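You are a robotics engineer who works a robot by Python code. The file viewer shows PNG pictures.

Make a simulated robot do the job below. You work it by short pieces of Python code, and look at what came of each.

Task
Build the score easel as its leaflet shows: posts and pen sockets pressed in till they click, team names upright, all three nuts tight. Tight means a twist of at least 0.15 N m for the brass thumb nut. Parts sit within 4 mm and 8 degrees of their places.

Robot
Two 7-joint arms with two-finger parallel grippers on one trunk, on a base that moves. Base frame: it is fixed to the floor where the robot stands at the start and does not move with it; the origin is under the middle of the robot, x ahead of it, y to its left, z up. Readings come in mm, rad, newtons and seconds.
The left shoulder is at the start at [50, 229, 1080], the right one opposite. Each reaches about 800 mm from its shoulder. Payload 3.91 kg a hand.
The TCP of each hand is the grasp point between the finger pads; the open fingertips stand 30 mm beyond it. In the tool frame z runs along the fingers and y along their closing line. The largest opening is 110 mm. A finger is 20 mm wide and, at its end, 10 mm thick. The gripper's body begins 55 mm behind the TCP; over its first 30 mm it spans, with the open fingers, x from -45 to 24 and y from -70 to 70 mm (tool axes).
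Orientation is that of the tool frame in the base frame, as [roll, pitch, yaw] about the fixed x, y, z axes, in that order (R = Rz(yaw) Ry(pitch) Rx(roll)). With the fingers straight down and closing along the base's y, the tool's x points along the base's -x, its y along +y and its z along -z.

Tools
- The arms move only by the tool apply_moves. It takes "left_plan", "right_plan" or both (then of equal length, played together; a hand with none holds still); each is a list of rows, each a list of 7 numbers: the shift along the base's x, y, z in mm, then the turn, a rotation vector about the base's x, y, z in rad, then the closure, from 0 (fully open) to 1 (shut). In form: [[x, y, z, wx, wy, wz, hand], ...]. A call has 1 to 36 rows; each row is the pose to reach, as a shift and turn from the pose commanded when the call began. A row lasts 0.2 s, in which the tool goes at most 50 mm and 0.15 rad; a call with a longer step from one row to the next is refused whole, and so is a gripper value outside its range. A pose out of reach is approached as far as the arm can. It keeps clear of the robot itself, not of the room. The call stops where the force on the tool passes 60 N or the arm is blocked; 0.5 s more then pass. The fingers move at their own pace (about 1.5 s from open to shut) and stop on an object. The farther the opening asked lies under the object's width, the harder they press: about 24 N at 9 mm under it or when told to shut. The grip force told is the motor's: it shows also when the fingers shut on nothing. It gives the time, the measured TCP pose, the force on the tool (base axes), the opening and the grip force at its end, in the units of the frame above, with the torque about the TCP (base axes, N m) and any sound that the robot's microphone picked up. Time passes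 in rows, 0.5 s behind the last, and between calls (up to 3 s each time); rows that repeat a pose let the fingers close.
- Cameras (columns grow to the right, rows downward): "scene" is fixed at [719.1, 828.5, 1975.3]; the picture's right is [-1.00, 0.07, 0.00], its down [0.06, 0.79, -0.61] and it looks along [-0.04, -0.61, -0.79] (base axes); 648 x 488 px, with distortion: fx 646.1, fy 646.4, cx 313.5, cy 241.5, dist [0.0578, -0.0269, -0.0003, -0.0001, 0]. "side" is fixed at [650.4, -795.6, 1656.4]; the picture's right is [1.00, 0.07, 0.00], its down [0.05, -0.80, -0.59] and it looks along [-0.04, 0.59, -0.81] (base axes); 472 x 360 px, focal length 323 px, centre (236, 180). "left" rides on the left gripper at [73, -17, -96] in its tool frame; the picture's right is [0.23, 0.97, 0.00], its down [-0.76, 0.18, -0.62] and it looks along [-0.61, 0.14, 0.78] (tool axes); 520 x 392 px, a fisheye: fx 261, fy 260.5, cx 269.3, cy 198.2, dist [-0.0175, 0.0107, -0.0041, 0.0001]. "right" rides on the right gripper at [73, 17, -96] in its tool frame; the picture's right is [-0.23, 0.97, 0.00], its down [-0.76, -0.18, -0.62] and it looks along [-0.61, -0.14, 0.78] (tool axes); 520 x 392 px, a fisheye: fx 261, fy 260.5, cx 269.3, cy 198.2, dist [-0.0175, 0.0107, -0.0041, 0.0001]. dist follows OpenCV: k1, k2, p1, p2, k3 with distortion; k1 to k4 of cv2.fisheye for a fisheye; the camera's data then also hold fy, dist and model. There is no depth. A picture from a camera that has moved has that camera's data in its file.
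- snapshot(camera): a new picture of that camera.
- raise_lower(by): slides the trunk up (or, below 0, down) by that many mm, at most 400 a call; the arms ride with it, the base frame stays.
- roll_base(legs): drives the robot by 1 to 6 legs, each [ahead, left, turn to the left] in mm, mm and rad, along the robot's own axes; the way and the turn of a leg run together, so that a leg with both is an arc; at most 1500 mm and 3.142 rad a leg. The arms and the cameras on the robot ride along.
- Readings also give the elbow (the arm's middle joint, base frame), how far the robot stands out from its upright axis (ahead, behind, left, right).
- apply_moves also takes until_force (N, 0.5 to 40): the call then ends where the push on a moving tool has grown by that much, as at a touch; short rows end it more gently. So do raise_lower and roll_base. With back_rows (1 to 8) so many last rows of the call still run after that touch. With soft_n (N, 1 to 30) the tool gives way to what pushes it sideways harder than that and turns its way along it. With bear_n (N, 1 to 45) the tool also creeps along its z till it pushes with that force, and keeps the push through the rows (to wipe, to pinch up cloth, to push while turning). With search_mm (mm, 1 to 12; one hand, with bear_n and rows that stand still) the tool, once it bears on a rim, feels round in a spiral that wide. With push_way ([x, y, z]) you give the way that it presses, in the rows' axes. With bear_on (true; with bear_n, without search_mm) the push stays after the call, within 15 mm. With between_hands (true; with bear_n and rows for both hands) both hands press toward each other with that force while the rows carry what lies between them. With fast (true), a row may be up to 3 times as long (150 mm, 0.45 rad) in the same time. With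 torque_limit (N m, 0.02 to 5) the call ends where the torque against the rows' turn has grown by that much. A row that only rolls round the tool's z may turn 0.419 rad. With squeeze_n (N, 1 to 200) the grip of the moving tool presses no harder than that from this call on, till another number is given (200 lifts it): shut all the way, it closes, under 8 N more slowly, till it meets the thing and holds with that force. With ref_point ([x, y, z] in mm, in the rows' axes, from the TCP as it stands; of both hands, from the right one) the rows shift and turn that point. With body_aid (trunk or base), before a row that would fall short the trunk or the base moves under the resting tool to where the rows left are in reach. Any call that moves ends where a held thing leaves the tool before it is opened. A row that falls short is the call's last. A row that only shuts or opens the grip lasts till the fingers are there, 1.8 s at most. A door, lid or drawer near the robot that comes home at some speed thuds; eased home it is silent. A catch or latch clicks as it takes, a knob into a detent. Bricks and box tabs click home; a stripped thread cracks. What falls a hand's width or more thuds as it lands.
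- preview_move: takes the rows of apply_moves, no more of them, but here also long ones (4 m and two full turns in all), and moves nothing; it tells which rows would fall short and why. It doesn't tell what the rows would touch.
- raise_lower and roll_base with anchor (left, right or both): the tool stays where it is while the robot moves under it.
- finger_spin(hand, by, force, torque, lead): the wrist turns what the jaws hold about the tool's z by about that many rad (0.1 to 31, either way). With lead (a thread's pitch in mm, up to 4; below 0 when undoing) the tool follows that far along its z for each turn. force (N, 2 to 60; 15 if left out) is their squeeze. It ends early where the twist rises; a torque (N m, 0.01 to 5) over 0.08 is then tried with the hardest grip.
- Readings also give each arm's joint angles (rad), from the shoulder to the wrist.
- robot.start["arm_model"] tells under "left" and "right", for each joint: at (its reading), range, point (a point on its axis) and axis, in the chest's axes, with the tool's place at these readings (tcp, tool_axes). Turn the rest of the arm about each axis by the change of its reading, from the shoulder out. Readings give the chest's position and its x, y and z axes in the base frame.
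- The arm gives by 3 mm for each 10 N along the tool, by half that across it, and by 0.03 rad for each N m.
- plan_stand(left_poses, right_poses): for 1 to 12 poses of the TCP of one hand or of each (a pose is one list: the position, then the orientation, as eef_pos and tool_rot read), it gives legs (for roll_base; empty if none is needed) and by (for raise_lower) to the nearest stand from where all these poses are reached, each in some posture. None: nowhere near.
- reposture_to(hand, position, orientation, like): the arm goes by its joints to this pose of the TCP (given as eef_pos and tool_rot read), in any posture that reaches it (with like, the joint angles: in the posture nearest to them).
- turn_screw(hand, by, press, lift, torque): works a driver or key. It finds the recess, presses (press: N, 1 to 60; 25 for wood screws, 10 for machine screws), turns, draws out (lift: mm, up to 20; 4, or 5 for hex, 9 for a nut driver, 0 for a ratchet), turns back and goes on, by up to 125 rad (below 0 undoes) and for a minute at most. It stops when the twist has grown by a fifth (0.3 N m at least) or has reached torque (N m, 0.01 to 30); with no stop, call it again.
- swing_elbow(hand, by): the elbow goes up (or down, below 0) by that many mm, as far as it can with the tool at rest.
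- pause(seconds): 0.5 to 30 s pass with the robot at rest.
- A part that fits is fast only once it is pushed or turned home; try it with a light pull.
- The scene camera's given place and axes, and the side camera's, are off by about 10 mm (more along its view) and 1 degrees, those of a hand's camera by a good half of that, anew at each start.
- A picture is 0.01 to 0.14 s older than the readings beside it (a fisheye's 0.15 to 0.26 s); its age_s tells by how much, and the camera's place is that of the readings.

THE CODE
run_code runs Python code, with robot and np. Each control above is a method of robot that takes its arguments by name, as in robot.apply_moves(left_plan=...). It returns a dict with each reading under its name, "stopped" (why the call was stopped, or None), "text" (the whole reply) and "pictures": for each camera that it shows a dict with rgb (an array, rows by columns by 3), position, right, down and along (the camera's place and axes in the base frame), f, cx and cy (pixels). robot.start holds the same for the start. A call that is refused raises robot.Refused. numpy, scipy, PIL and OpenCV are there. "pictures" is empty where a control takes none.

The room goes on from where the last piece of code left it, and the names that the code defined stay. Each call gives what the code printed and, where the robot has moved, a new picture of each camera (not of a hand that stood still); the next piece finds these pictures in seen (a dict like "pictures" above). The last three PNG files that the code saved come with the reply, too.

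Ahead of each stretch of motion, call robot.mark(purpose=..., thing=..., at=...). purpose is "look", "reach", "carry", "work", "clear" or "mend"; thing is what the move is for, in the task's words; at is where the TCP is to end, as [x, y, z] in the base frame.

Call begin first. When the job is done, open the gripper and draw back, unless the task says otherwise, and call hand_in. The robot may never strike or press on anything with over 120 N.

Request:
begin()

```text
The code runs in /workdir/runs/start0.
t: 0.0
left_eef_pos: [465.8, 119.7, 1077.1]
left_tool_rot: [3.142, -0.001, 3.141]
left_ft_force: [0.0, 0.3, 0.8]
left_torque: [-0.02, 0.01, -0.02]
left_opening: 109.8
left_gripper_force: 0.0
left_joint angles: [1.906, 0.508, -1.447, 1.527, -1.279, 1.864, -2.061]
left_elbow: [313.5, 363.9, 1174.5]
right_eef_pos: [298.6, -185.7, 1124.9]
right_tool_rot: [3.141, -0.002, -3.141]
right_ft_force: [0.0, -0.1, 0.5]
right_torque: [-0.01, 0.01, 0.01]
right_opening: 110.1
right_gripper_force: 0.1
right_joint angles: [1.993, 0.84, -1.176, 2.07, -0.927, 2.011, -1.705]
right_elbow: [250.8, -448.5, 1177.8]
trunk travel left (down, up): [-300.0, 203.0]
robot x, y, heading: [-0.5, -1.5, -0.001]
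stands out: [512.0, 295.0, 428.0, 515.0]
chest position: [0.0, 0.9, 1080.8]
chest axes: [[1.0, 0.0, 0.0], [0.0, 1.0, 0.0], [0.0, 0.0, 1.0]]
at 0 s; pictures: scene, right, left, side
```

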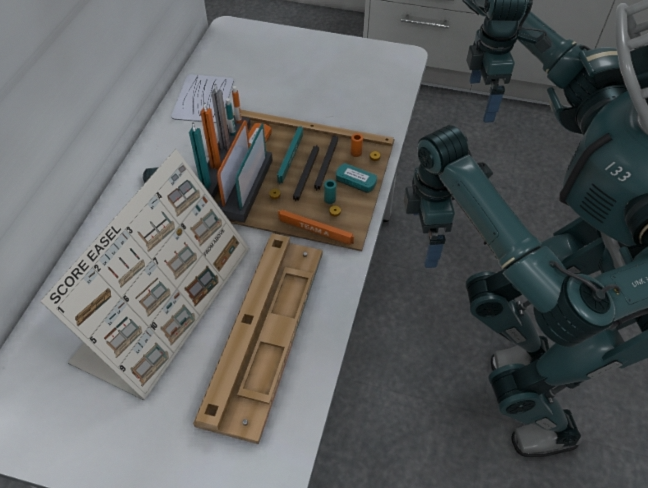

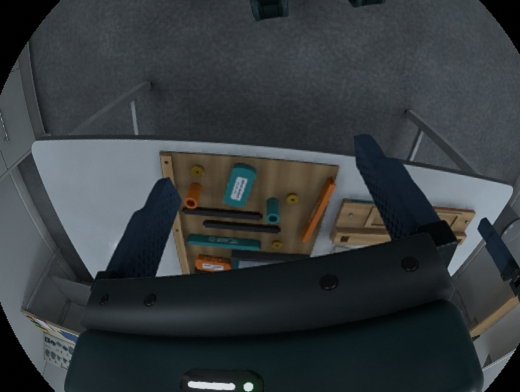

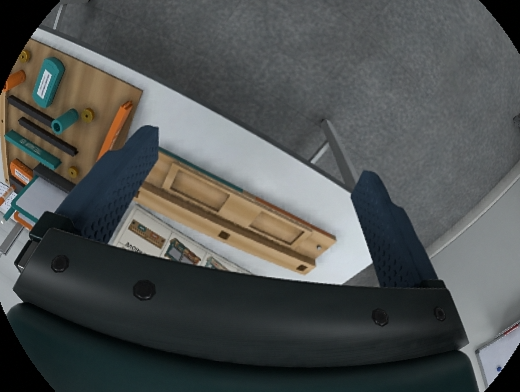

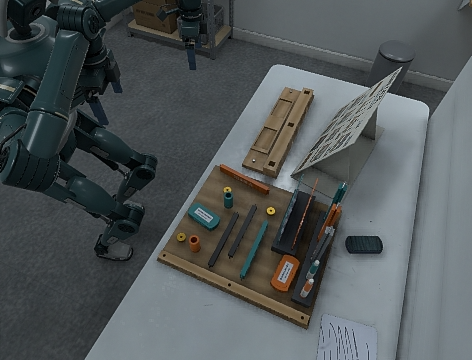

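```python
from PIL import Image
import cv2, os
print(robot.start.keys())
P=robot.start['pictures']
for k,v in P.items():
    print(k, {a:(b if a!='rgb' else b.shape) for a,b in v.items()})
def crop(p,box,s,name):
    im=Image.fromarray(p['rgb'] if isinstance(p,dict) else p).crop(box)
    im=im.resize((int(im.width*s),int(im.height*s)),Image.LANCZOS); im.save(name)
crop(P['scene'],(30,140,260,410),4.5,'a.png')
crop(P['scene'],(170,70,410,270),5,'b.png')
crop(P['side'],(140,140,400,340),5,'c.png')
print(robot.start['arm_model'])
```

```text
dict_keys(['stopped', 'text', 't', 'left_eef_pos', 'left_tool_rot', 'left_ft_force', 'left_torque', 'left_opening', 'left_gripper_force', 'left_joint angles', 'left_elbow', 'right_eef_pos', 'right_tool_rot', 'right_ft_force', 'right_torque', 'right_opening', 'right_gripper_force', 'right_joint angles', 'right_elbow', 'trunk travel left (down, up)', 'robot x, y, heading', 'stands out', 'chest position', 'chest axes', 'pictures', 'arm_model'])
scene {'position': array([ 719.1,  828.5, 1975.3]), 'right': array([-0.9973,  0.0732,  0.    ]), 'down': array([ 0.0577,  0.7865, -0.6148]), 'along': array([-0.045 , -0.6132, -0.7887]), 'f': 646.1, 'cx': 313.5, 'cy': 241.5, 'fy': 646.4, 'dist': array([ 0.0578, -0.0269, -0.0003, -0.0001,  0.    ]), 'model': 'radial', 'age_s': 0.083, 'rgb': (488, 648, 3)}
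right {'position': array([ 227.4, -169. , 1222.6]), 'right': array([ 2.264e-01,  9.740e-01, -3.000e-04]), 'down': array([ 0.762 , -0.1768,  0.623 ]), 'along': array([ 0.6068, -0.1413, -0.7822]), 'f': 261.0, 'cx': 269.3, 'cy': 198.2, 'fy': 260.5, 'dist': array([-0.0175,  0.0107, -0.0041,  0.0001]), 'model': 'fisheye', 'age_s': 0.214, 'rgb': (392, 520, 3)}
left {'position': array([ 392.8,  103.2, 1173.2]), 'right': array([-2.282e-01,  9.736e-01,  6.000e-04]), 'down': array([0.7612, 0.178 , 0.6236]), 'along': array([ 0.607 ,  0.1427, -0.7817]), 'f': 261.0, 'cx': 269.3, 'cy': 198.2, 'fy': 260.5, 'dist': array([-0.0175,  0.0107, -0.0041,  0.0001]), 'model': 'fisheye', 'age_s': 0.193, 'rgb': (392, 520, 3)}
side {'position': array([ 650.4, -795.6, 1656.4]), 'right': array([0.9977, 0.0671, 0.    ]), 'down': array([ 0.054 , -0.8035, -0.5929]), 'along': array([-0.0398,  0.5916, -0.8053]), 'f': 323.0, 'cx': 236.0, 'cy': 180.0, 'age_s': 0.09, 'rgb': (360, 472, 3)}
{'left': {'at': [1.90625, 0.50859, -1.44618, 1.52646, -1.27933, 1.86366, -2.06106], 'range': [[-1.15192, 2.96706], [-0.40143, 2.56563], [-2.56563, 2.56563], [0.03491, 2.51327], [-2.86234, 2.86234], [-2.00713, 2.00713], [-3.00197, 3.00197]], 'point': [[50.0, 164.6, 0.0], [50.0, 229.0, 0.0], [126.7, 274.3, 26.7], [314.0, 362.6, 94.7], [373.4, 292.1, 127.9], [465.5, 119.8, 186.9], [465.5, 119.8, 131.9]], 'axis': [[0.0, -1.0, 0.0], [-0.3293, 0.0, 0.9442], [-0.8247, -0.4869, -0.2876], [0.3839, -0.1086, -0.917], [-0.4514, 0.8442, -0.2889], [0.8819, 0.4715, 0.0], [-0.0002, 0.0003, 1.0]], 'slides': [False, False, False, False, False, False, False], 'tcp': [465.5, 119.8, -3.1], 'tool_axes': [[-1.0, -0.0007, -0.0002], [-0.0007, 1.0, -0.0003], [0.0002, -0.0003, -1.0]]}, 'right': {'at': [1.99334, 0.8402, -1.17583, 2.06926, -0.92712, 2.00992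, -1.70484], 'range': [[-1.15192, 2.96706], [-0.40143, 2.56563], [-2.56563, 2.56563], [0.03491, 2.51327], [-2.86234, 2.86234], [-2.00713, 2.00713], [-3.00197, 3.00197]], 'point': [[50.0, -164.6, 0.0], [50.0, -229.0, 0.0], [106.6, -298.3, 25.5], [248.0, -447.6, 97.5], [274.9, -368.6, 149.2], [299.6, -185.7, 235.9], [299.5, -185.7, 180.9]], 'axis': [[0.0, -1.0, 0.0], [0.4101, 0.0, -0.912], [0.6086, -0.7448, 0.2737], [-0.6399, -0.2568, 0.7242], [0.1211, 0.897, 0.4251], [-0.991, 0.1337, 0.0003], [-0.0003, -0.0001, -1.0]], 'slides': [False, False, False, False, False, False, False], 'tcp': [299.5, -185.7, 45.9], 'tool_axes': [[-1.0, 0.0, 0.0003], [0.0, 1.0, -0.0001], [-0.0003, -0.0001, -1.0]]}}
at 0 s; pictures: a.png, b.png, c.png
```

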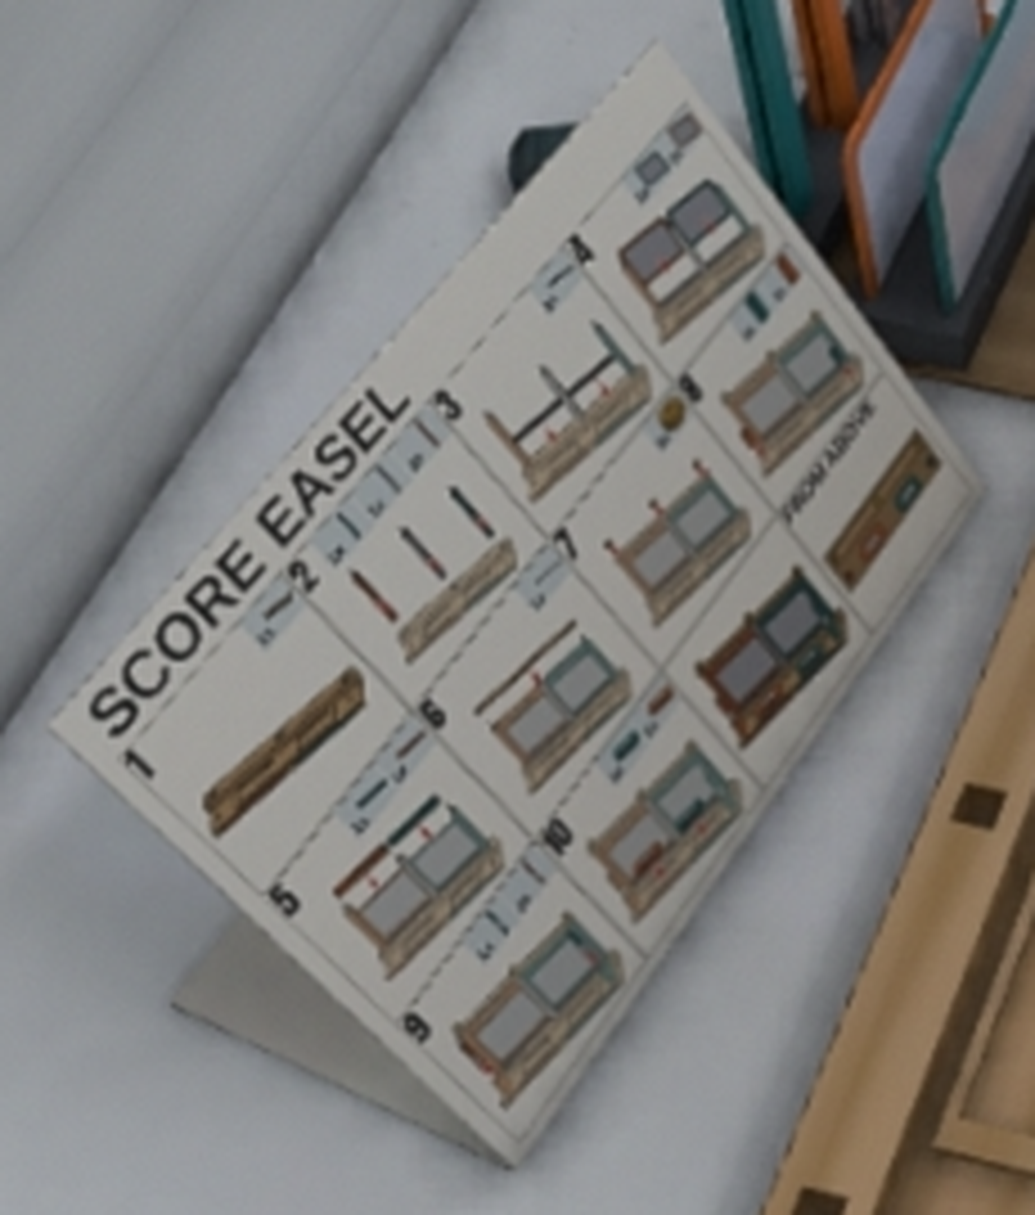

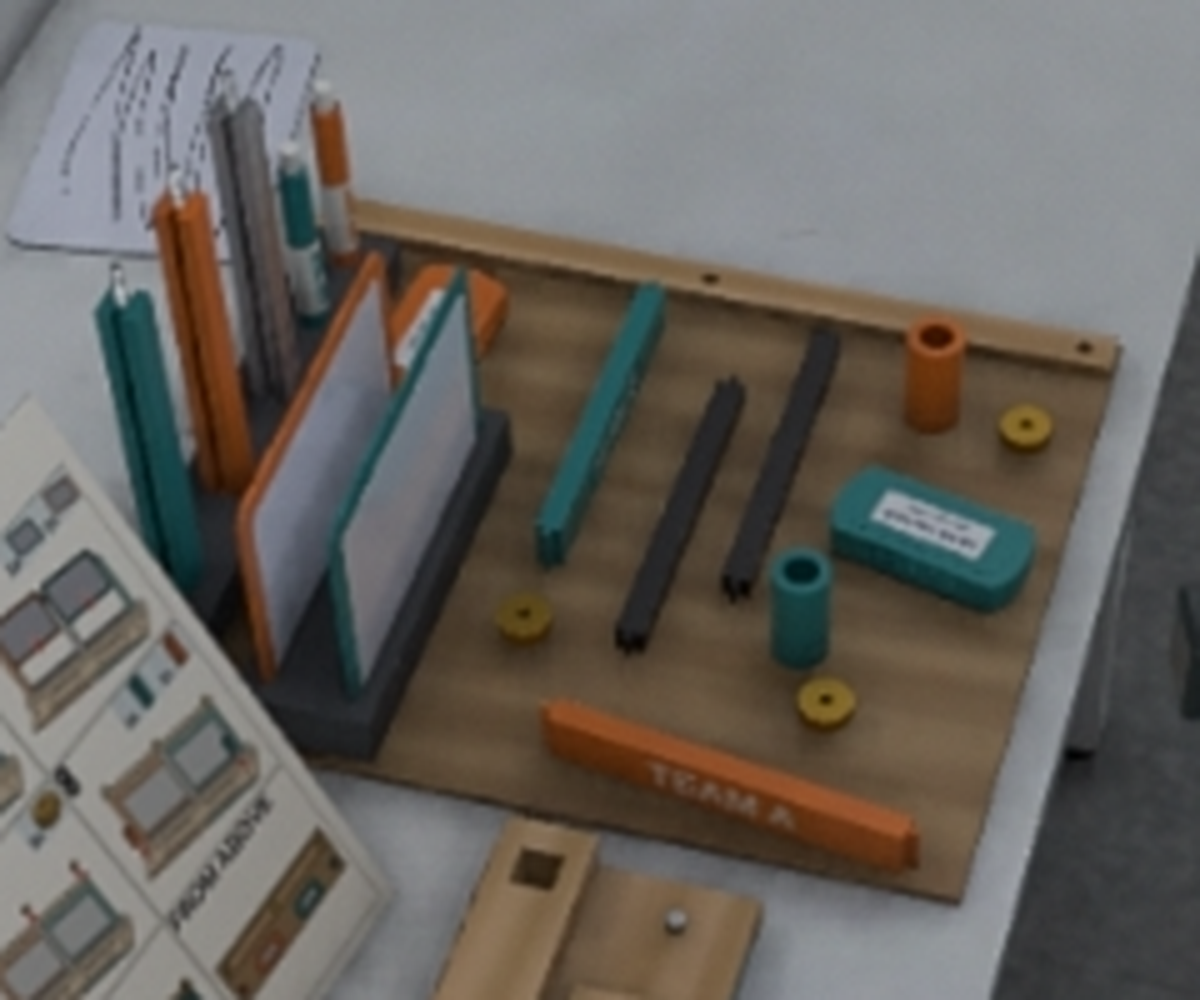

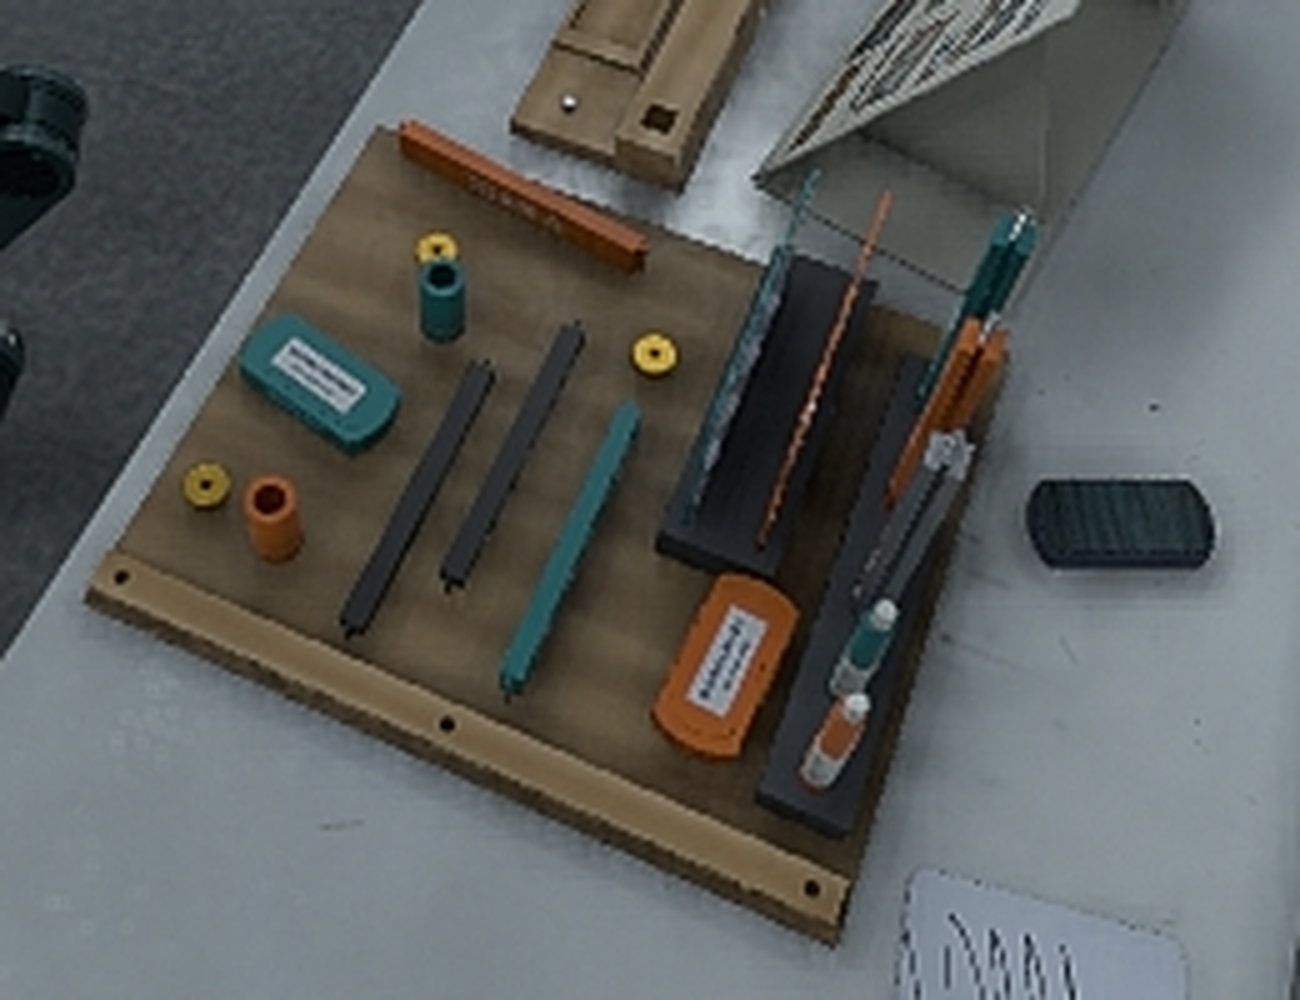

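```python
def avg(cam,n=8):
    acc=None
    for i in range(n):
        r=robot.snapshot(camera=cam); p=r['pictures'][cam]
        acc=p['rgb'].astype(float) if acc is None else acc+p['rgb']
    q=dict(p); q['rgb']=np.clip(acc/n+.5,0,255).astype(np.uint8); q['f32']=(acc/n).astype(np.float32)
    return q
S0=avg('scene',16); D0=avg('side',16); L0=avg('left',8); R0=avg('right',8)
def K(p): return np.array([[p['f'],0,p['cx']],[0,p.get('fy',p['f']),p['cy']],[0,0,1.]])
def Rc(p):
    R=np.array([p['right'],p['down'],p['along']],float)
    U,_,Vt=np.linalg.svd(R); return U@Vt
def proj(p,X):
    X=np.atleast_2d(np.array(X,float)); c=(X-p['position'])@Rc(p).T
    m=p.get('model')
    if m=='fisheye':
        r=np.hypot(c[:,0],c[:,1]); th=np.arctan2(r,c[:,2]); k=p['dist']
        td=th*(1+k[0]*th**2+k[1]*th**4+k[2]*th**6+k[3]*th**8)
        s=td/np.maximum(r,1e-9); x=c[:,0]*s;y=c[:,1]*s
    else:
        x=c[:,0]/c[:,2];y=c[:,1]/c[:,2]
        if m=='radial':
            k1,k2,p1,p2,k3=p['dist']; r2=x*x+y*y; f=1+k1*r2+k2*r2**2+k3*r2**3
            x,y=x*f+2*p1*x*y+p2*(r2+2*x*x), y*f+p1*(r2+2*y*y)+2*p2*x*y
    return np.stack([p['f']*x+p['cx'],p.get('fy',p['f'])*y+p['cy']],1)
def ray(p,uv):
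    uv=np.atleast_2d(np.array(uv,float)); m=p.get('model')
    x=(uv[:,0]-p['cx'])/p['f']; y=(uv[:,1]-p['cy'])/p.get('fy',p['f'])
    if m=='fisheye':
        td=np.hypot(x,y); th=td.copy();k=p['dist']
        for i in range(20): th=td/(1+k[0]*th**2+k[1]*th**4+k[2]*th**6+k[3]*th**8)
        s=np.sin(th)/np.maximum(td,1e-9); d=np.stack([x*s,y*s,np.cos(th)],1)
    else:
        if m=='radial':
            u=cv2.undistortPoints(uv.reshape(-1,1,2),K(p),np.array(p['dist'])).reshape(-1,2); x,y=u[:,0],u[:,1]
        d=np.stack([x,y,np.ones_like(x)],1); d/=np.linalg.norm(d,axis=1)[:,None]
    return d@Rc(p)
def onz(p,uv,z):
    d=ray(p,uv); t=(z-p['position'][2])/d[:,2]; return p['position']+d*t[:,None]
def tri(obs):
    A=np.zeros((3,3));b=np.zeros(3)
    for p,uv in obs:
        d=ray(p,uv)[0]; M=np.eye(3)-np.outer(d,d); A+=M;b+=M@p['position']
    X=np.linalg.solve(A,b)
    return X,[np.round(proj(p,X)[0]-uv,1).tolist() for p,uv in obs]
np.set_printoptions(precision=1,suppress=True,linewidth=150)
src=np.float32([[30+50/4.5,140+722/4.5],[30+658/4.5,140+38/4.5],[30+985/4.5,140+490/4.5],[30+515/4.5,140+1168/4.5]])-0.5
dst=np.float32([[0,0],[1600,0],[1600,1130],[0,1130]])
H=cv2.getPerspectiveTransform(src,dst)
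w=cv2.warpPerspective(S0['f32'],H,(1600,1130),flags=cv2.INTER_LANCZOS4)
w=w+1.2*(w-cv2.GaussianBlur(w,(0,0),7))
Image.fromarray(np.clip(w*1.4,0,255).astype(np.uint8)).save('a.png')
crop(S0,(180,220,340,460),5,'b.png')
crop(L0,(90,110,350,300),5,'c.png')
```

```text
at 0 s; pictures: a.png, b.png, c.png
```

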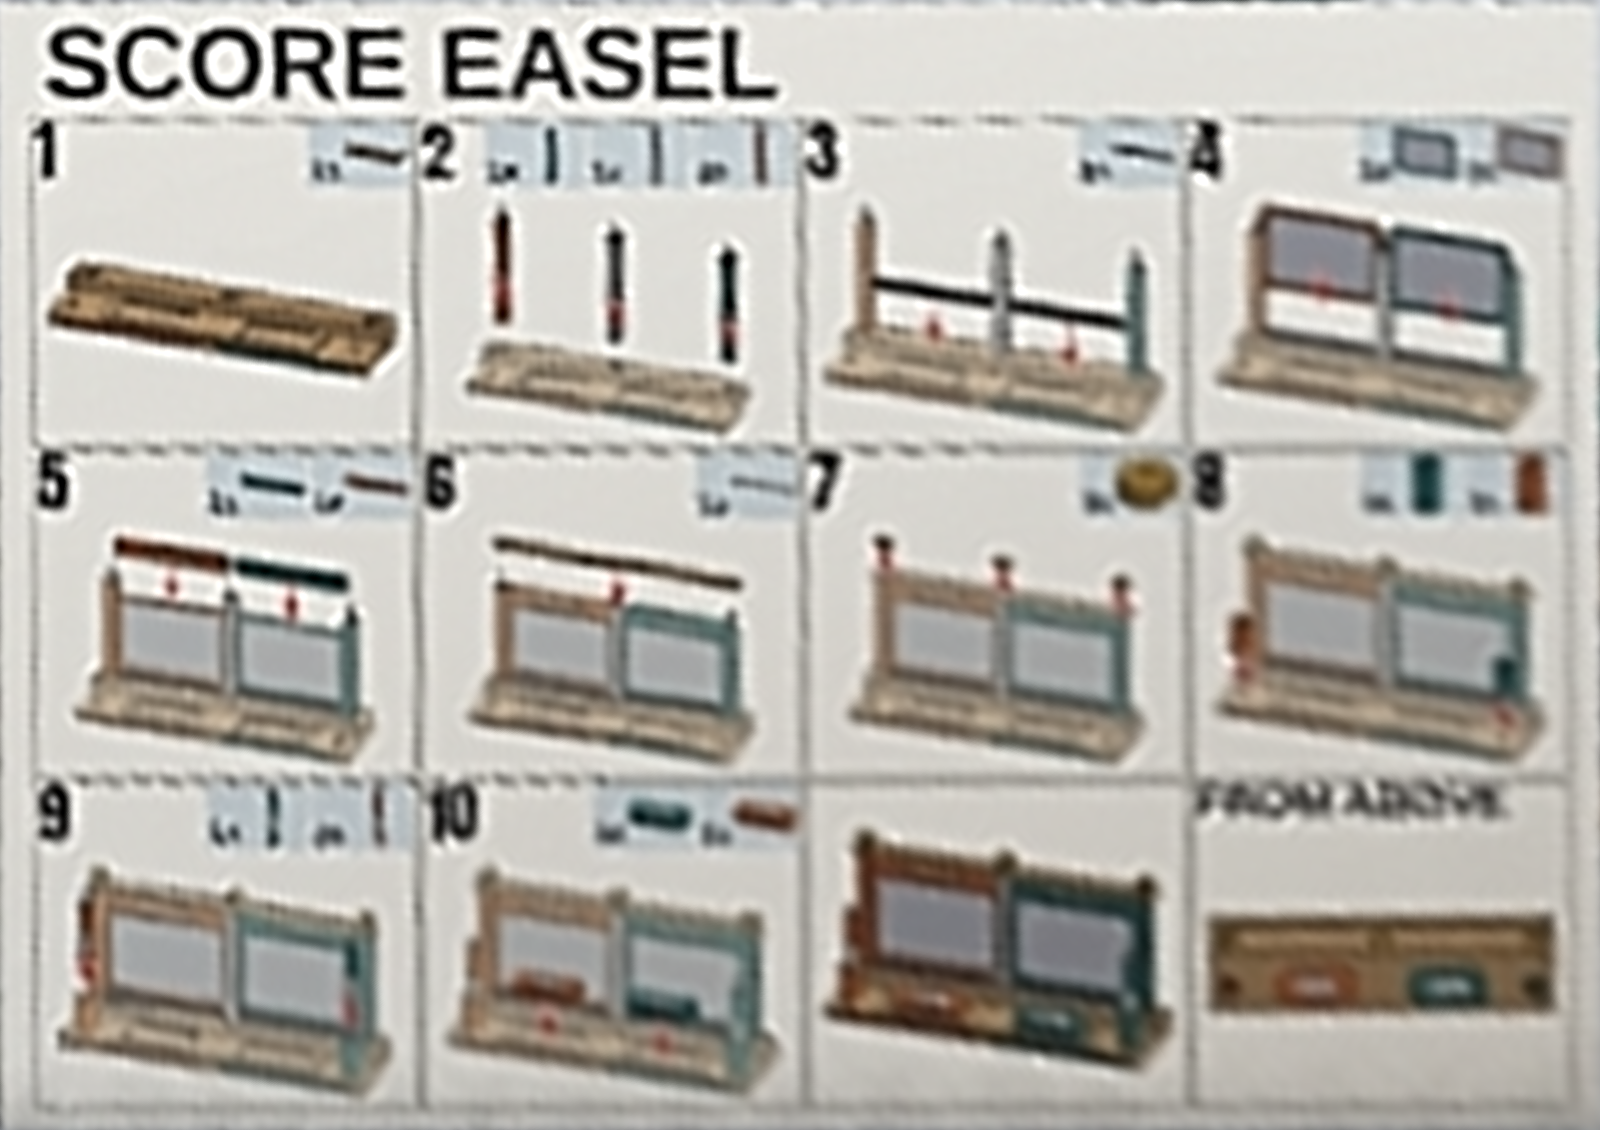

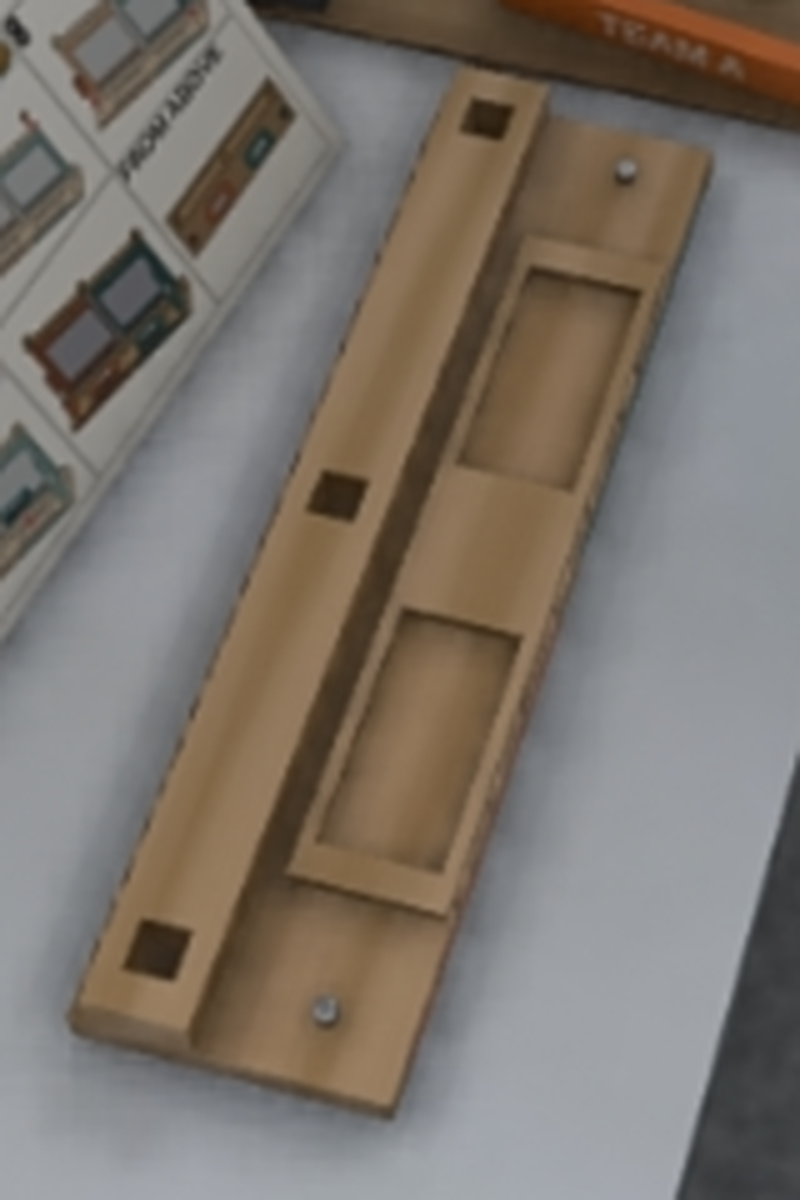

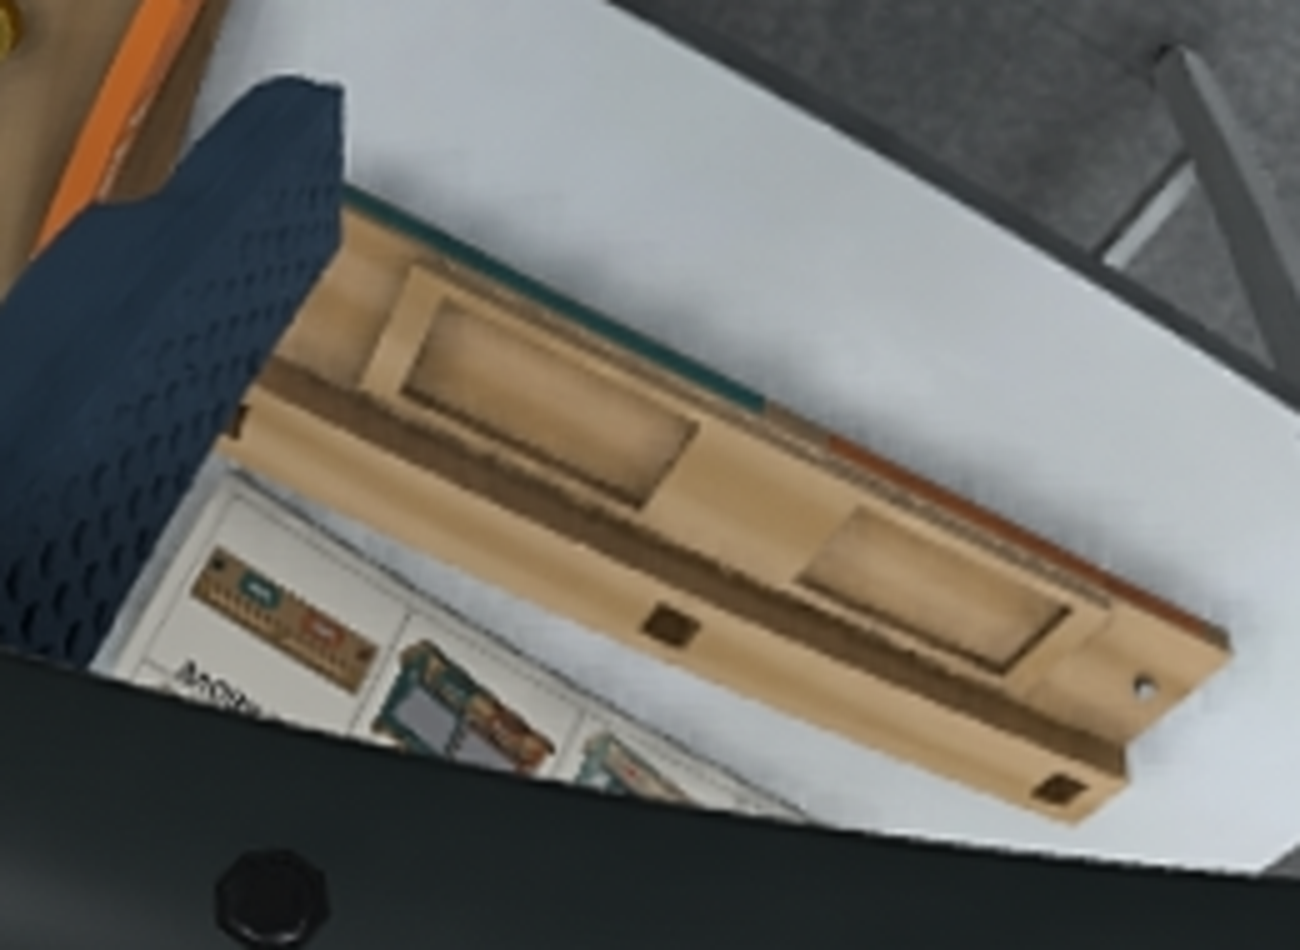

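```python
from PIL import ImageDraw
def gcrop(p,box,s,name,step=10,pts=None,lines=None,gain=1.0,gamma=1.0,grid=True):
    a=p['f32'] if 'f32' in p else p['rgb'].astype(np.float32)
    x0,y0,x1,y1=box
    M=np.float32([[s,0,-x0*s],[0,s,-y0*s]])
    w=cv2.warpAffine(a,M,(int((x1-x0)*s),int((y1-y0)*s)),flags=cv2.INTER_CUBIC)
    w=255*(np.clip(w*gain,0,255)/255)**gamma
    im=Image.fromarray(w.astype(np.uint8)); d=ImageDraw.Draw(im)
    if grid:
        for x in range(int(np.ceil(x0/step))*step,int(x1),step):
            d.text(((x-x0)*s-8,0),str(x),fill=(255,255,0))
            for y in range(int(np.ceil(y0/step))*step,int(y1),step):
                X,Y=(x-x0)*s,(y-y0)*s; d.point([(X,Y),(X+1,Y),(X-1,Y),(X,Y+1),(X,Y-1)],fill=(255,255,0))
        for y in range(int(np.ceil(y0/step))*step,int(y1),step): d.text((0,(y-y0)*s-5),str(y),fill=(255,255,0))
    if pts is not None:
        for u,v in proj(p,pts):
            X,Y=(u-x0)*s,(v-y0)*s; d.ellipse([X-3,Y-3,X+3,Y+3],outline=(255,0,255))
    if lines is not None:
        for A,B in lines:
            q=proj(p,np.linspace(A,B,8)); d.line([((u-x0)*s,(v-y0)*s) for u,v in q],fill=(255,0,255))
    im.save(name); return im
gcrop(S0,(180,80,400,260),6,'a.png',gamma=.8)
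gcrop(D0,(150,150,360,335),6,'b.png',gamma=.8)
gcrop(R0,(150,140,360,285),6,'c.png',gamma=.8)
```

```text
at 0 s; pictures: a.png, b.png, c.png
```

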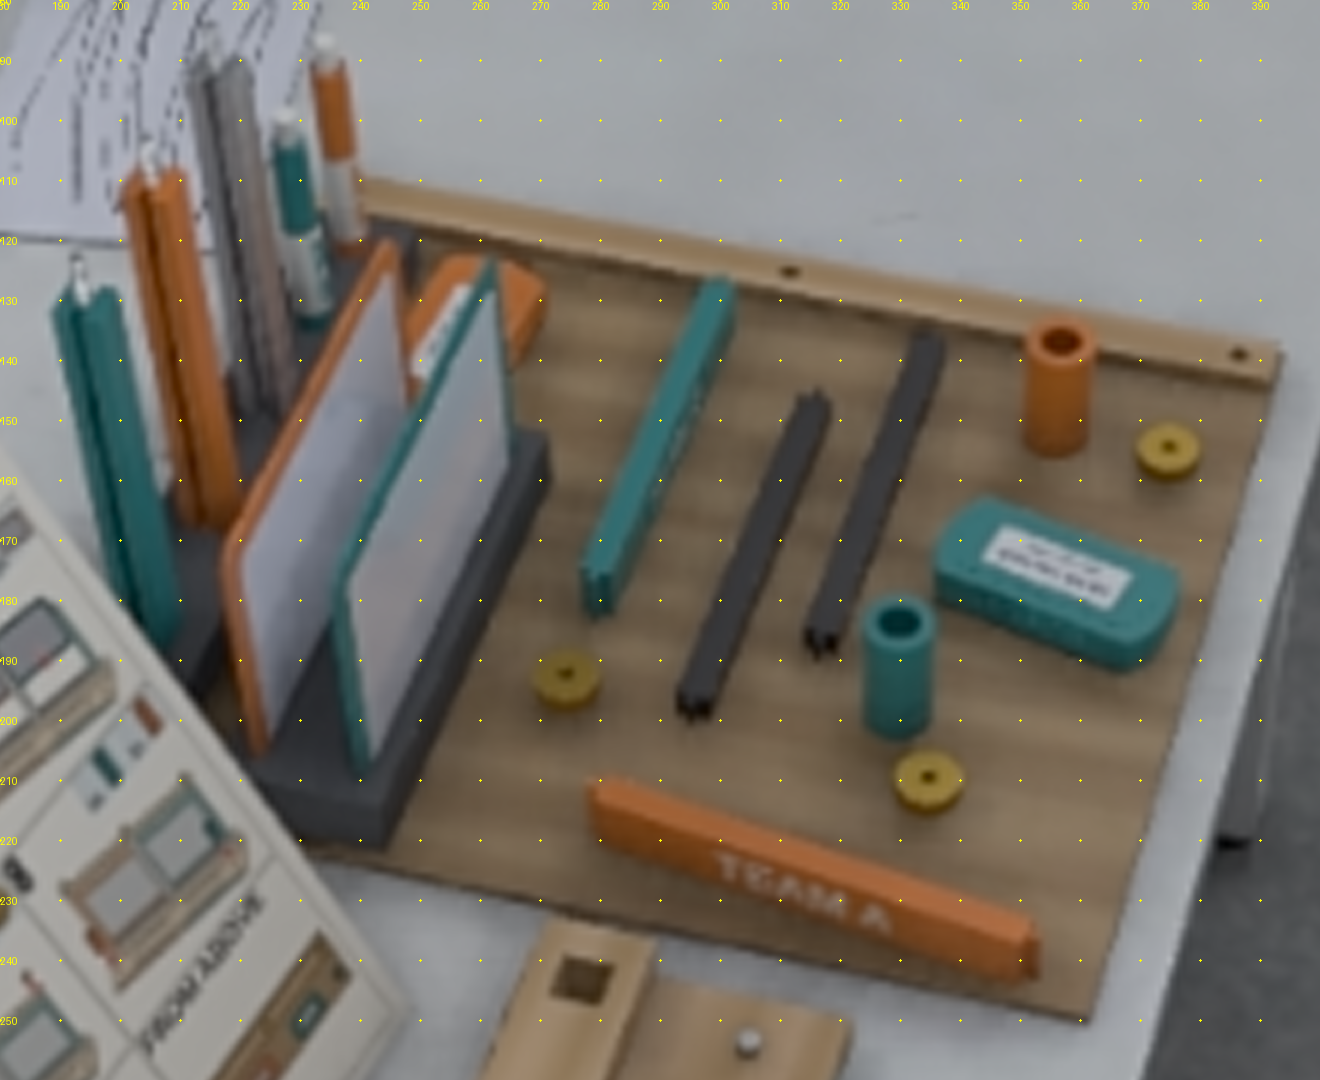

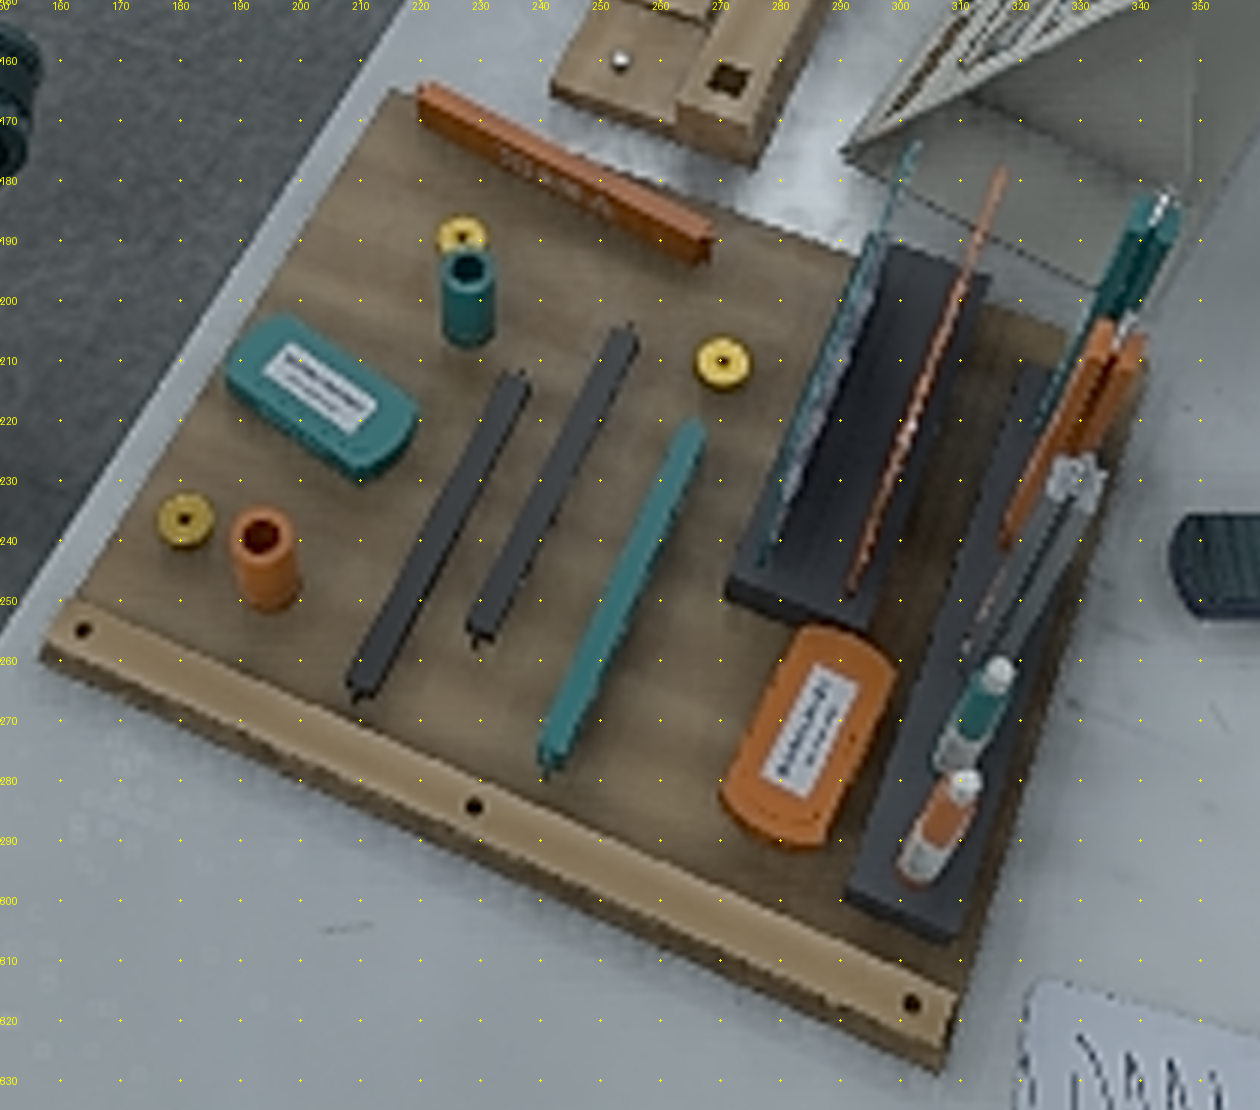

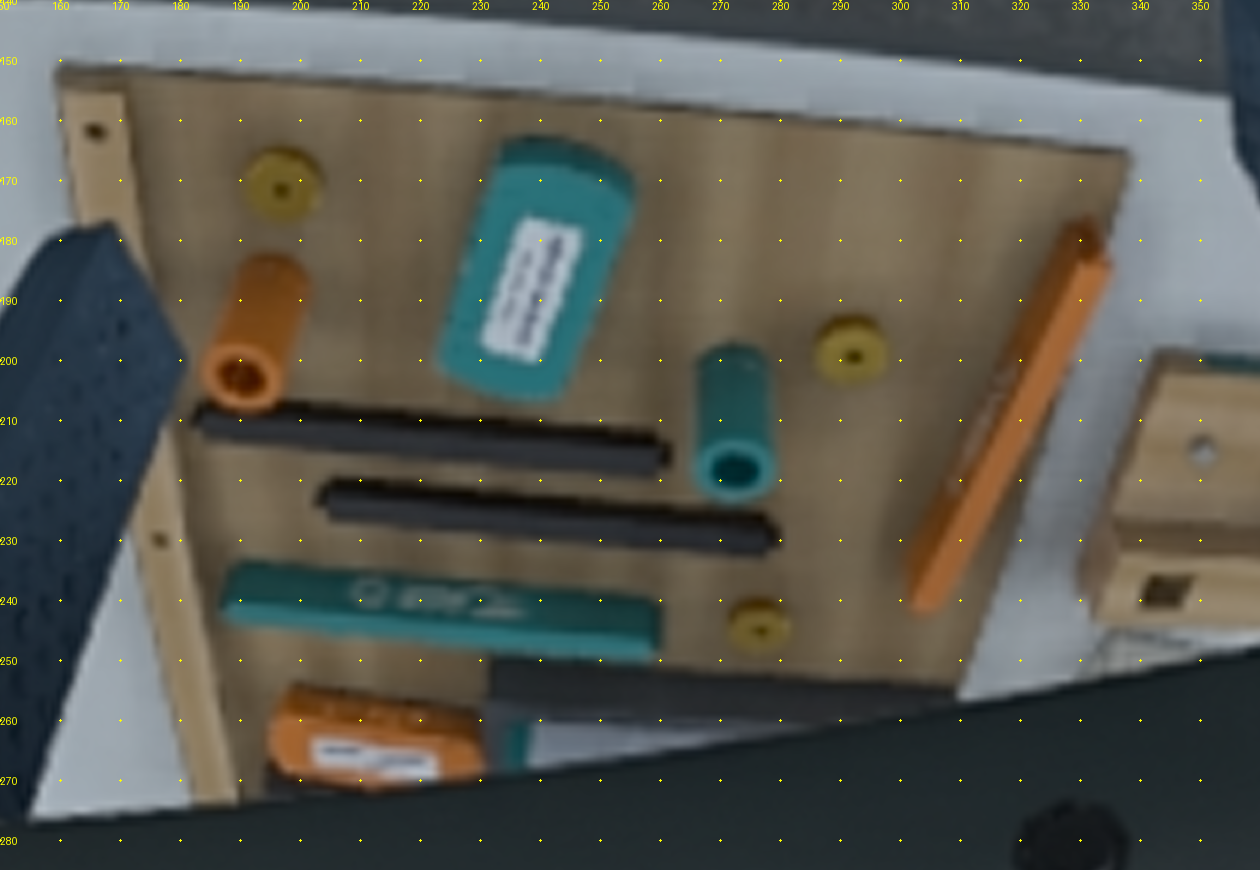

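```python
gcrop(S0,(185,225,335,450),5.5,'a.png',gamma=.8)
gcrop(L0,(0,40,350,290),4,'b.png',gamma=.8)
i1=gcrop(R0,(320,180,490,260),7,'c.png',gamma=.8)
i2=gcrop(D0,(230,75,330,185),7,'c.png',gamma=.8)
im=Image.new('RGB',(1200,1340)); im.paste(i1,(0,0)); im.paste(i2,(0,565)); im.save('c.png')
```

```text
at 0 s; pictures: a.png, b.png, c.png
```

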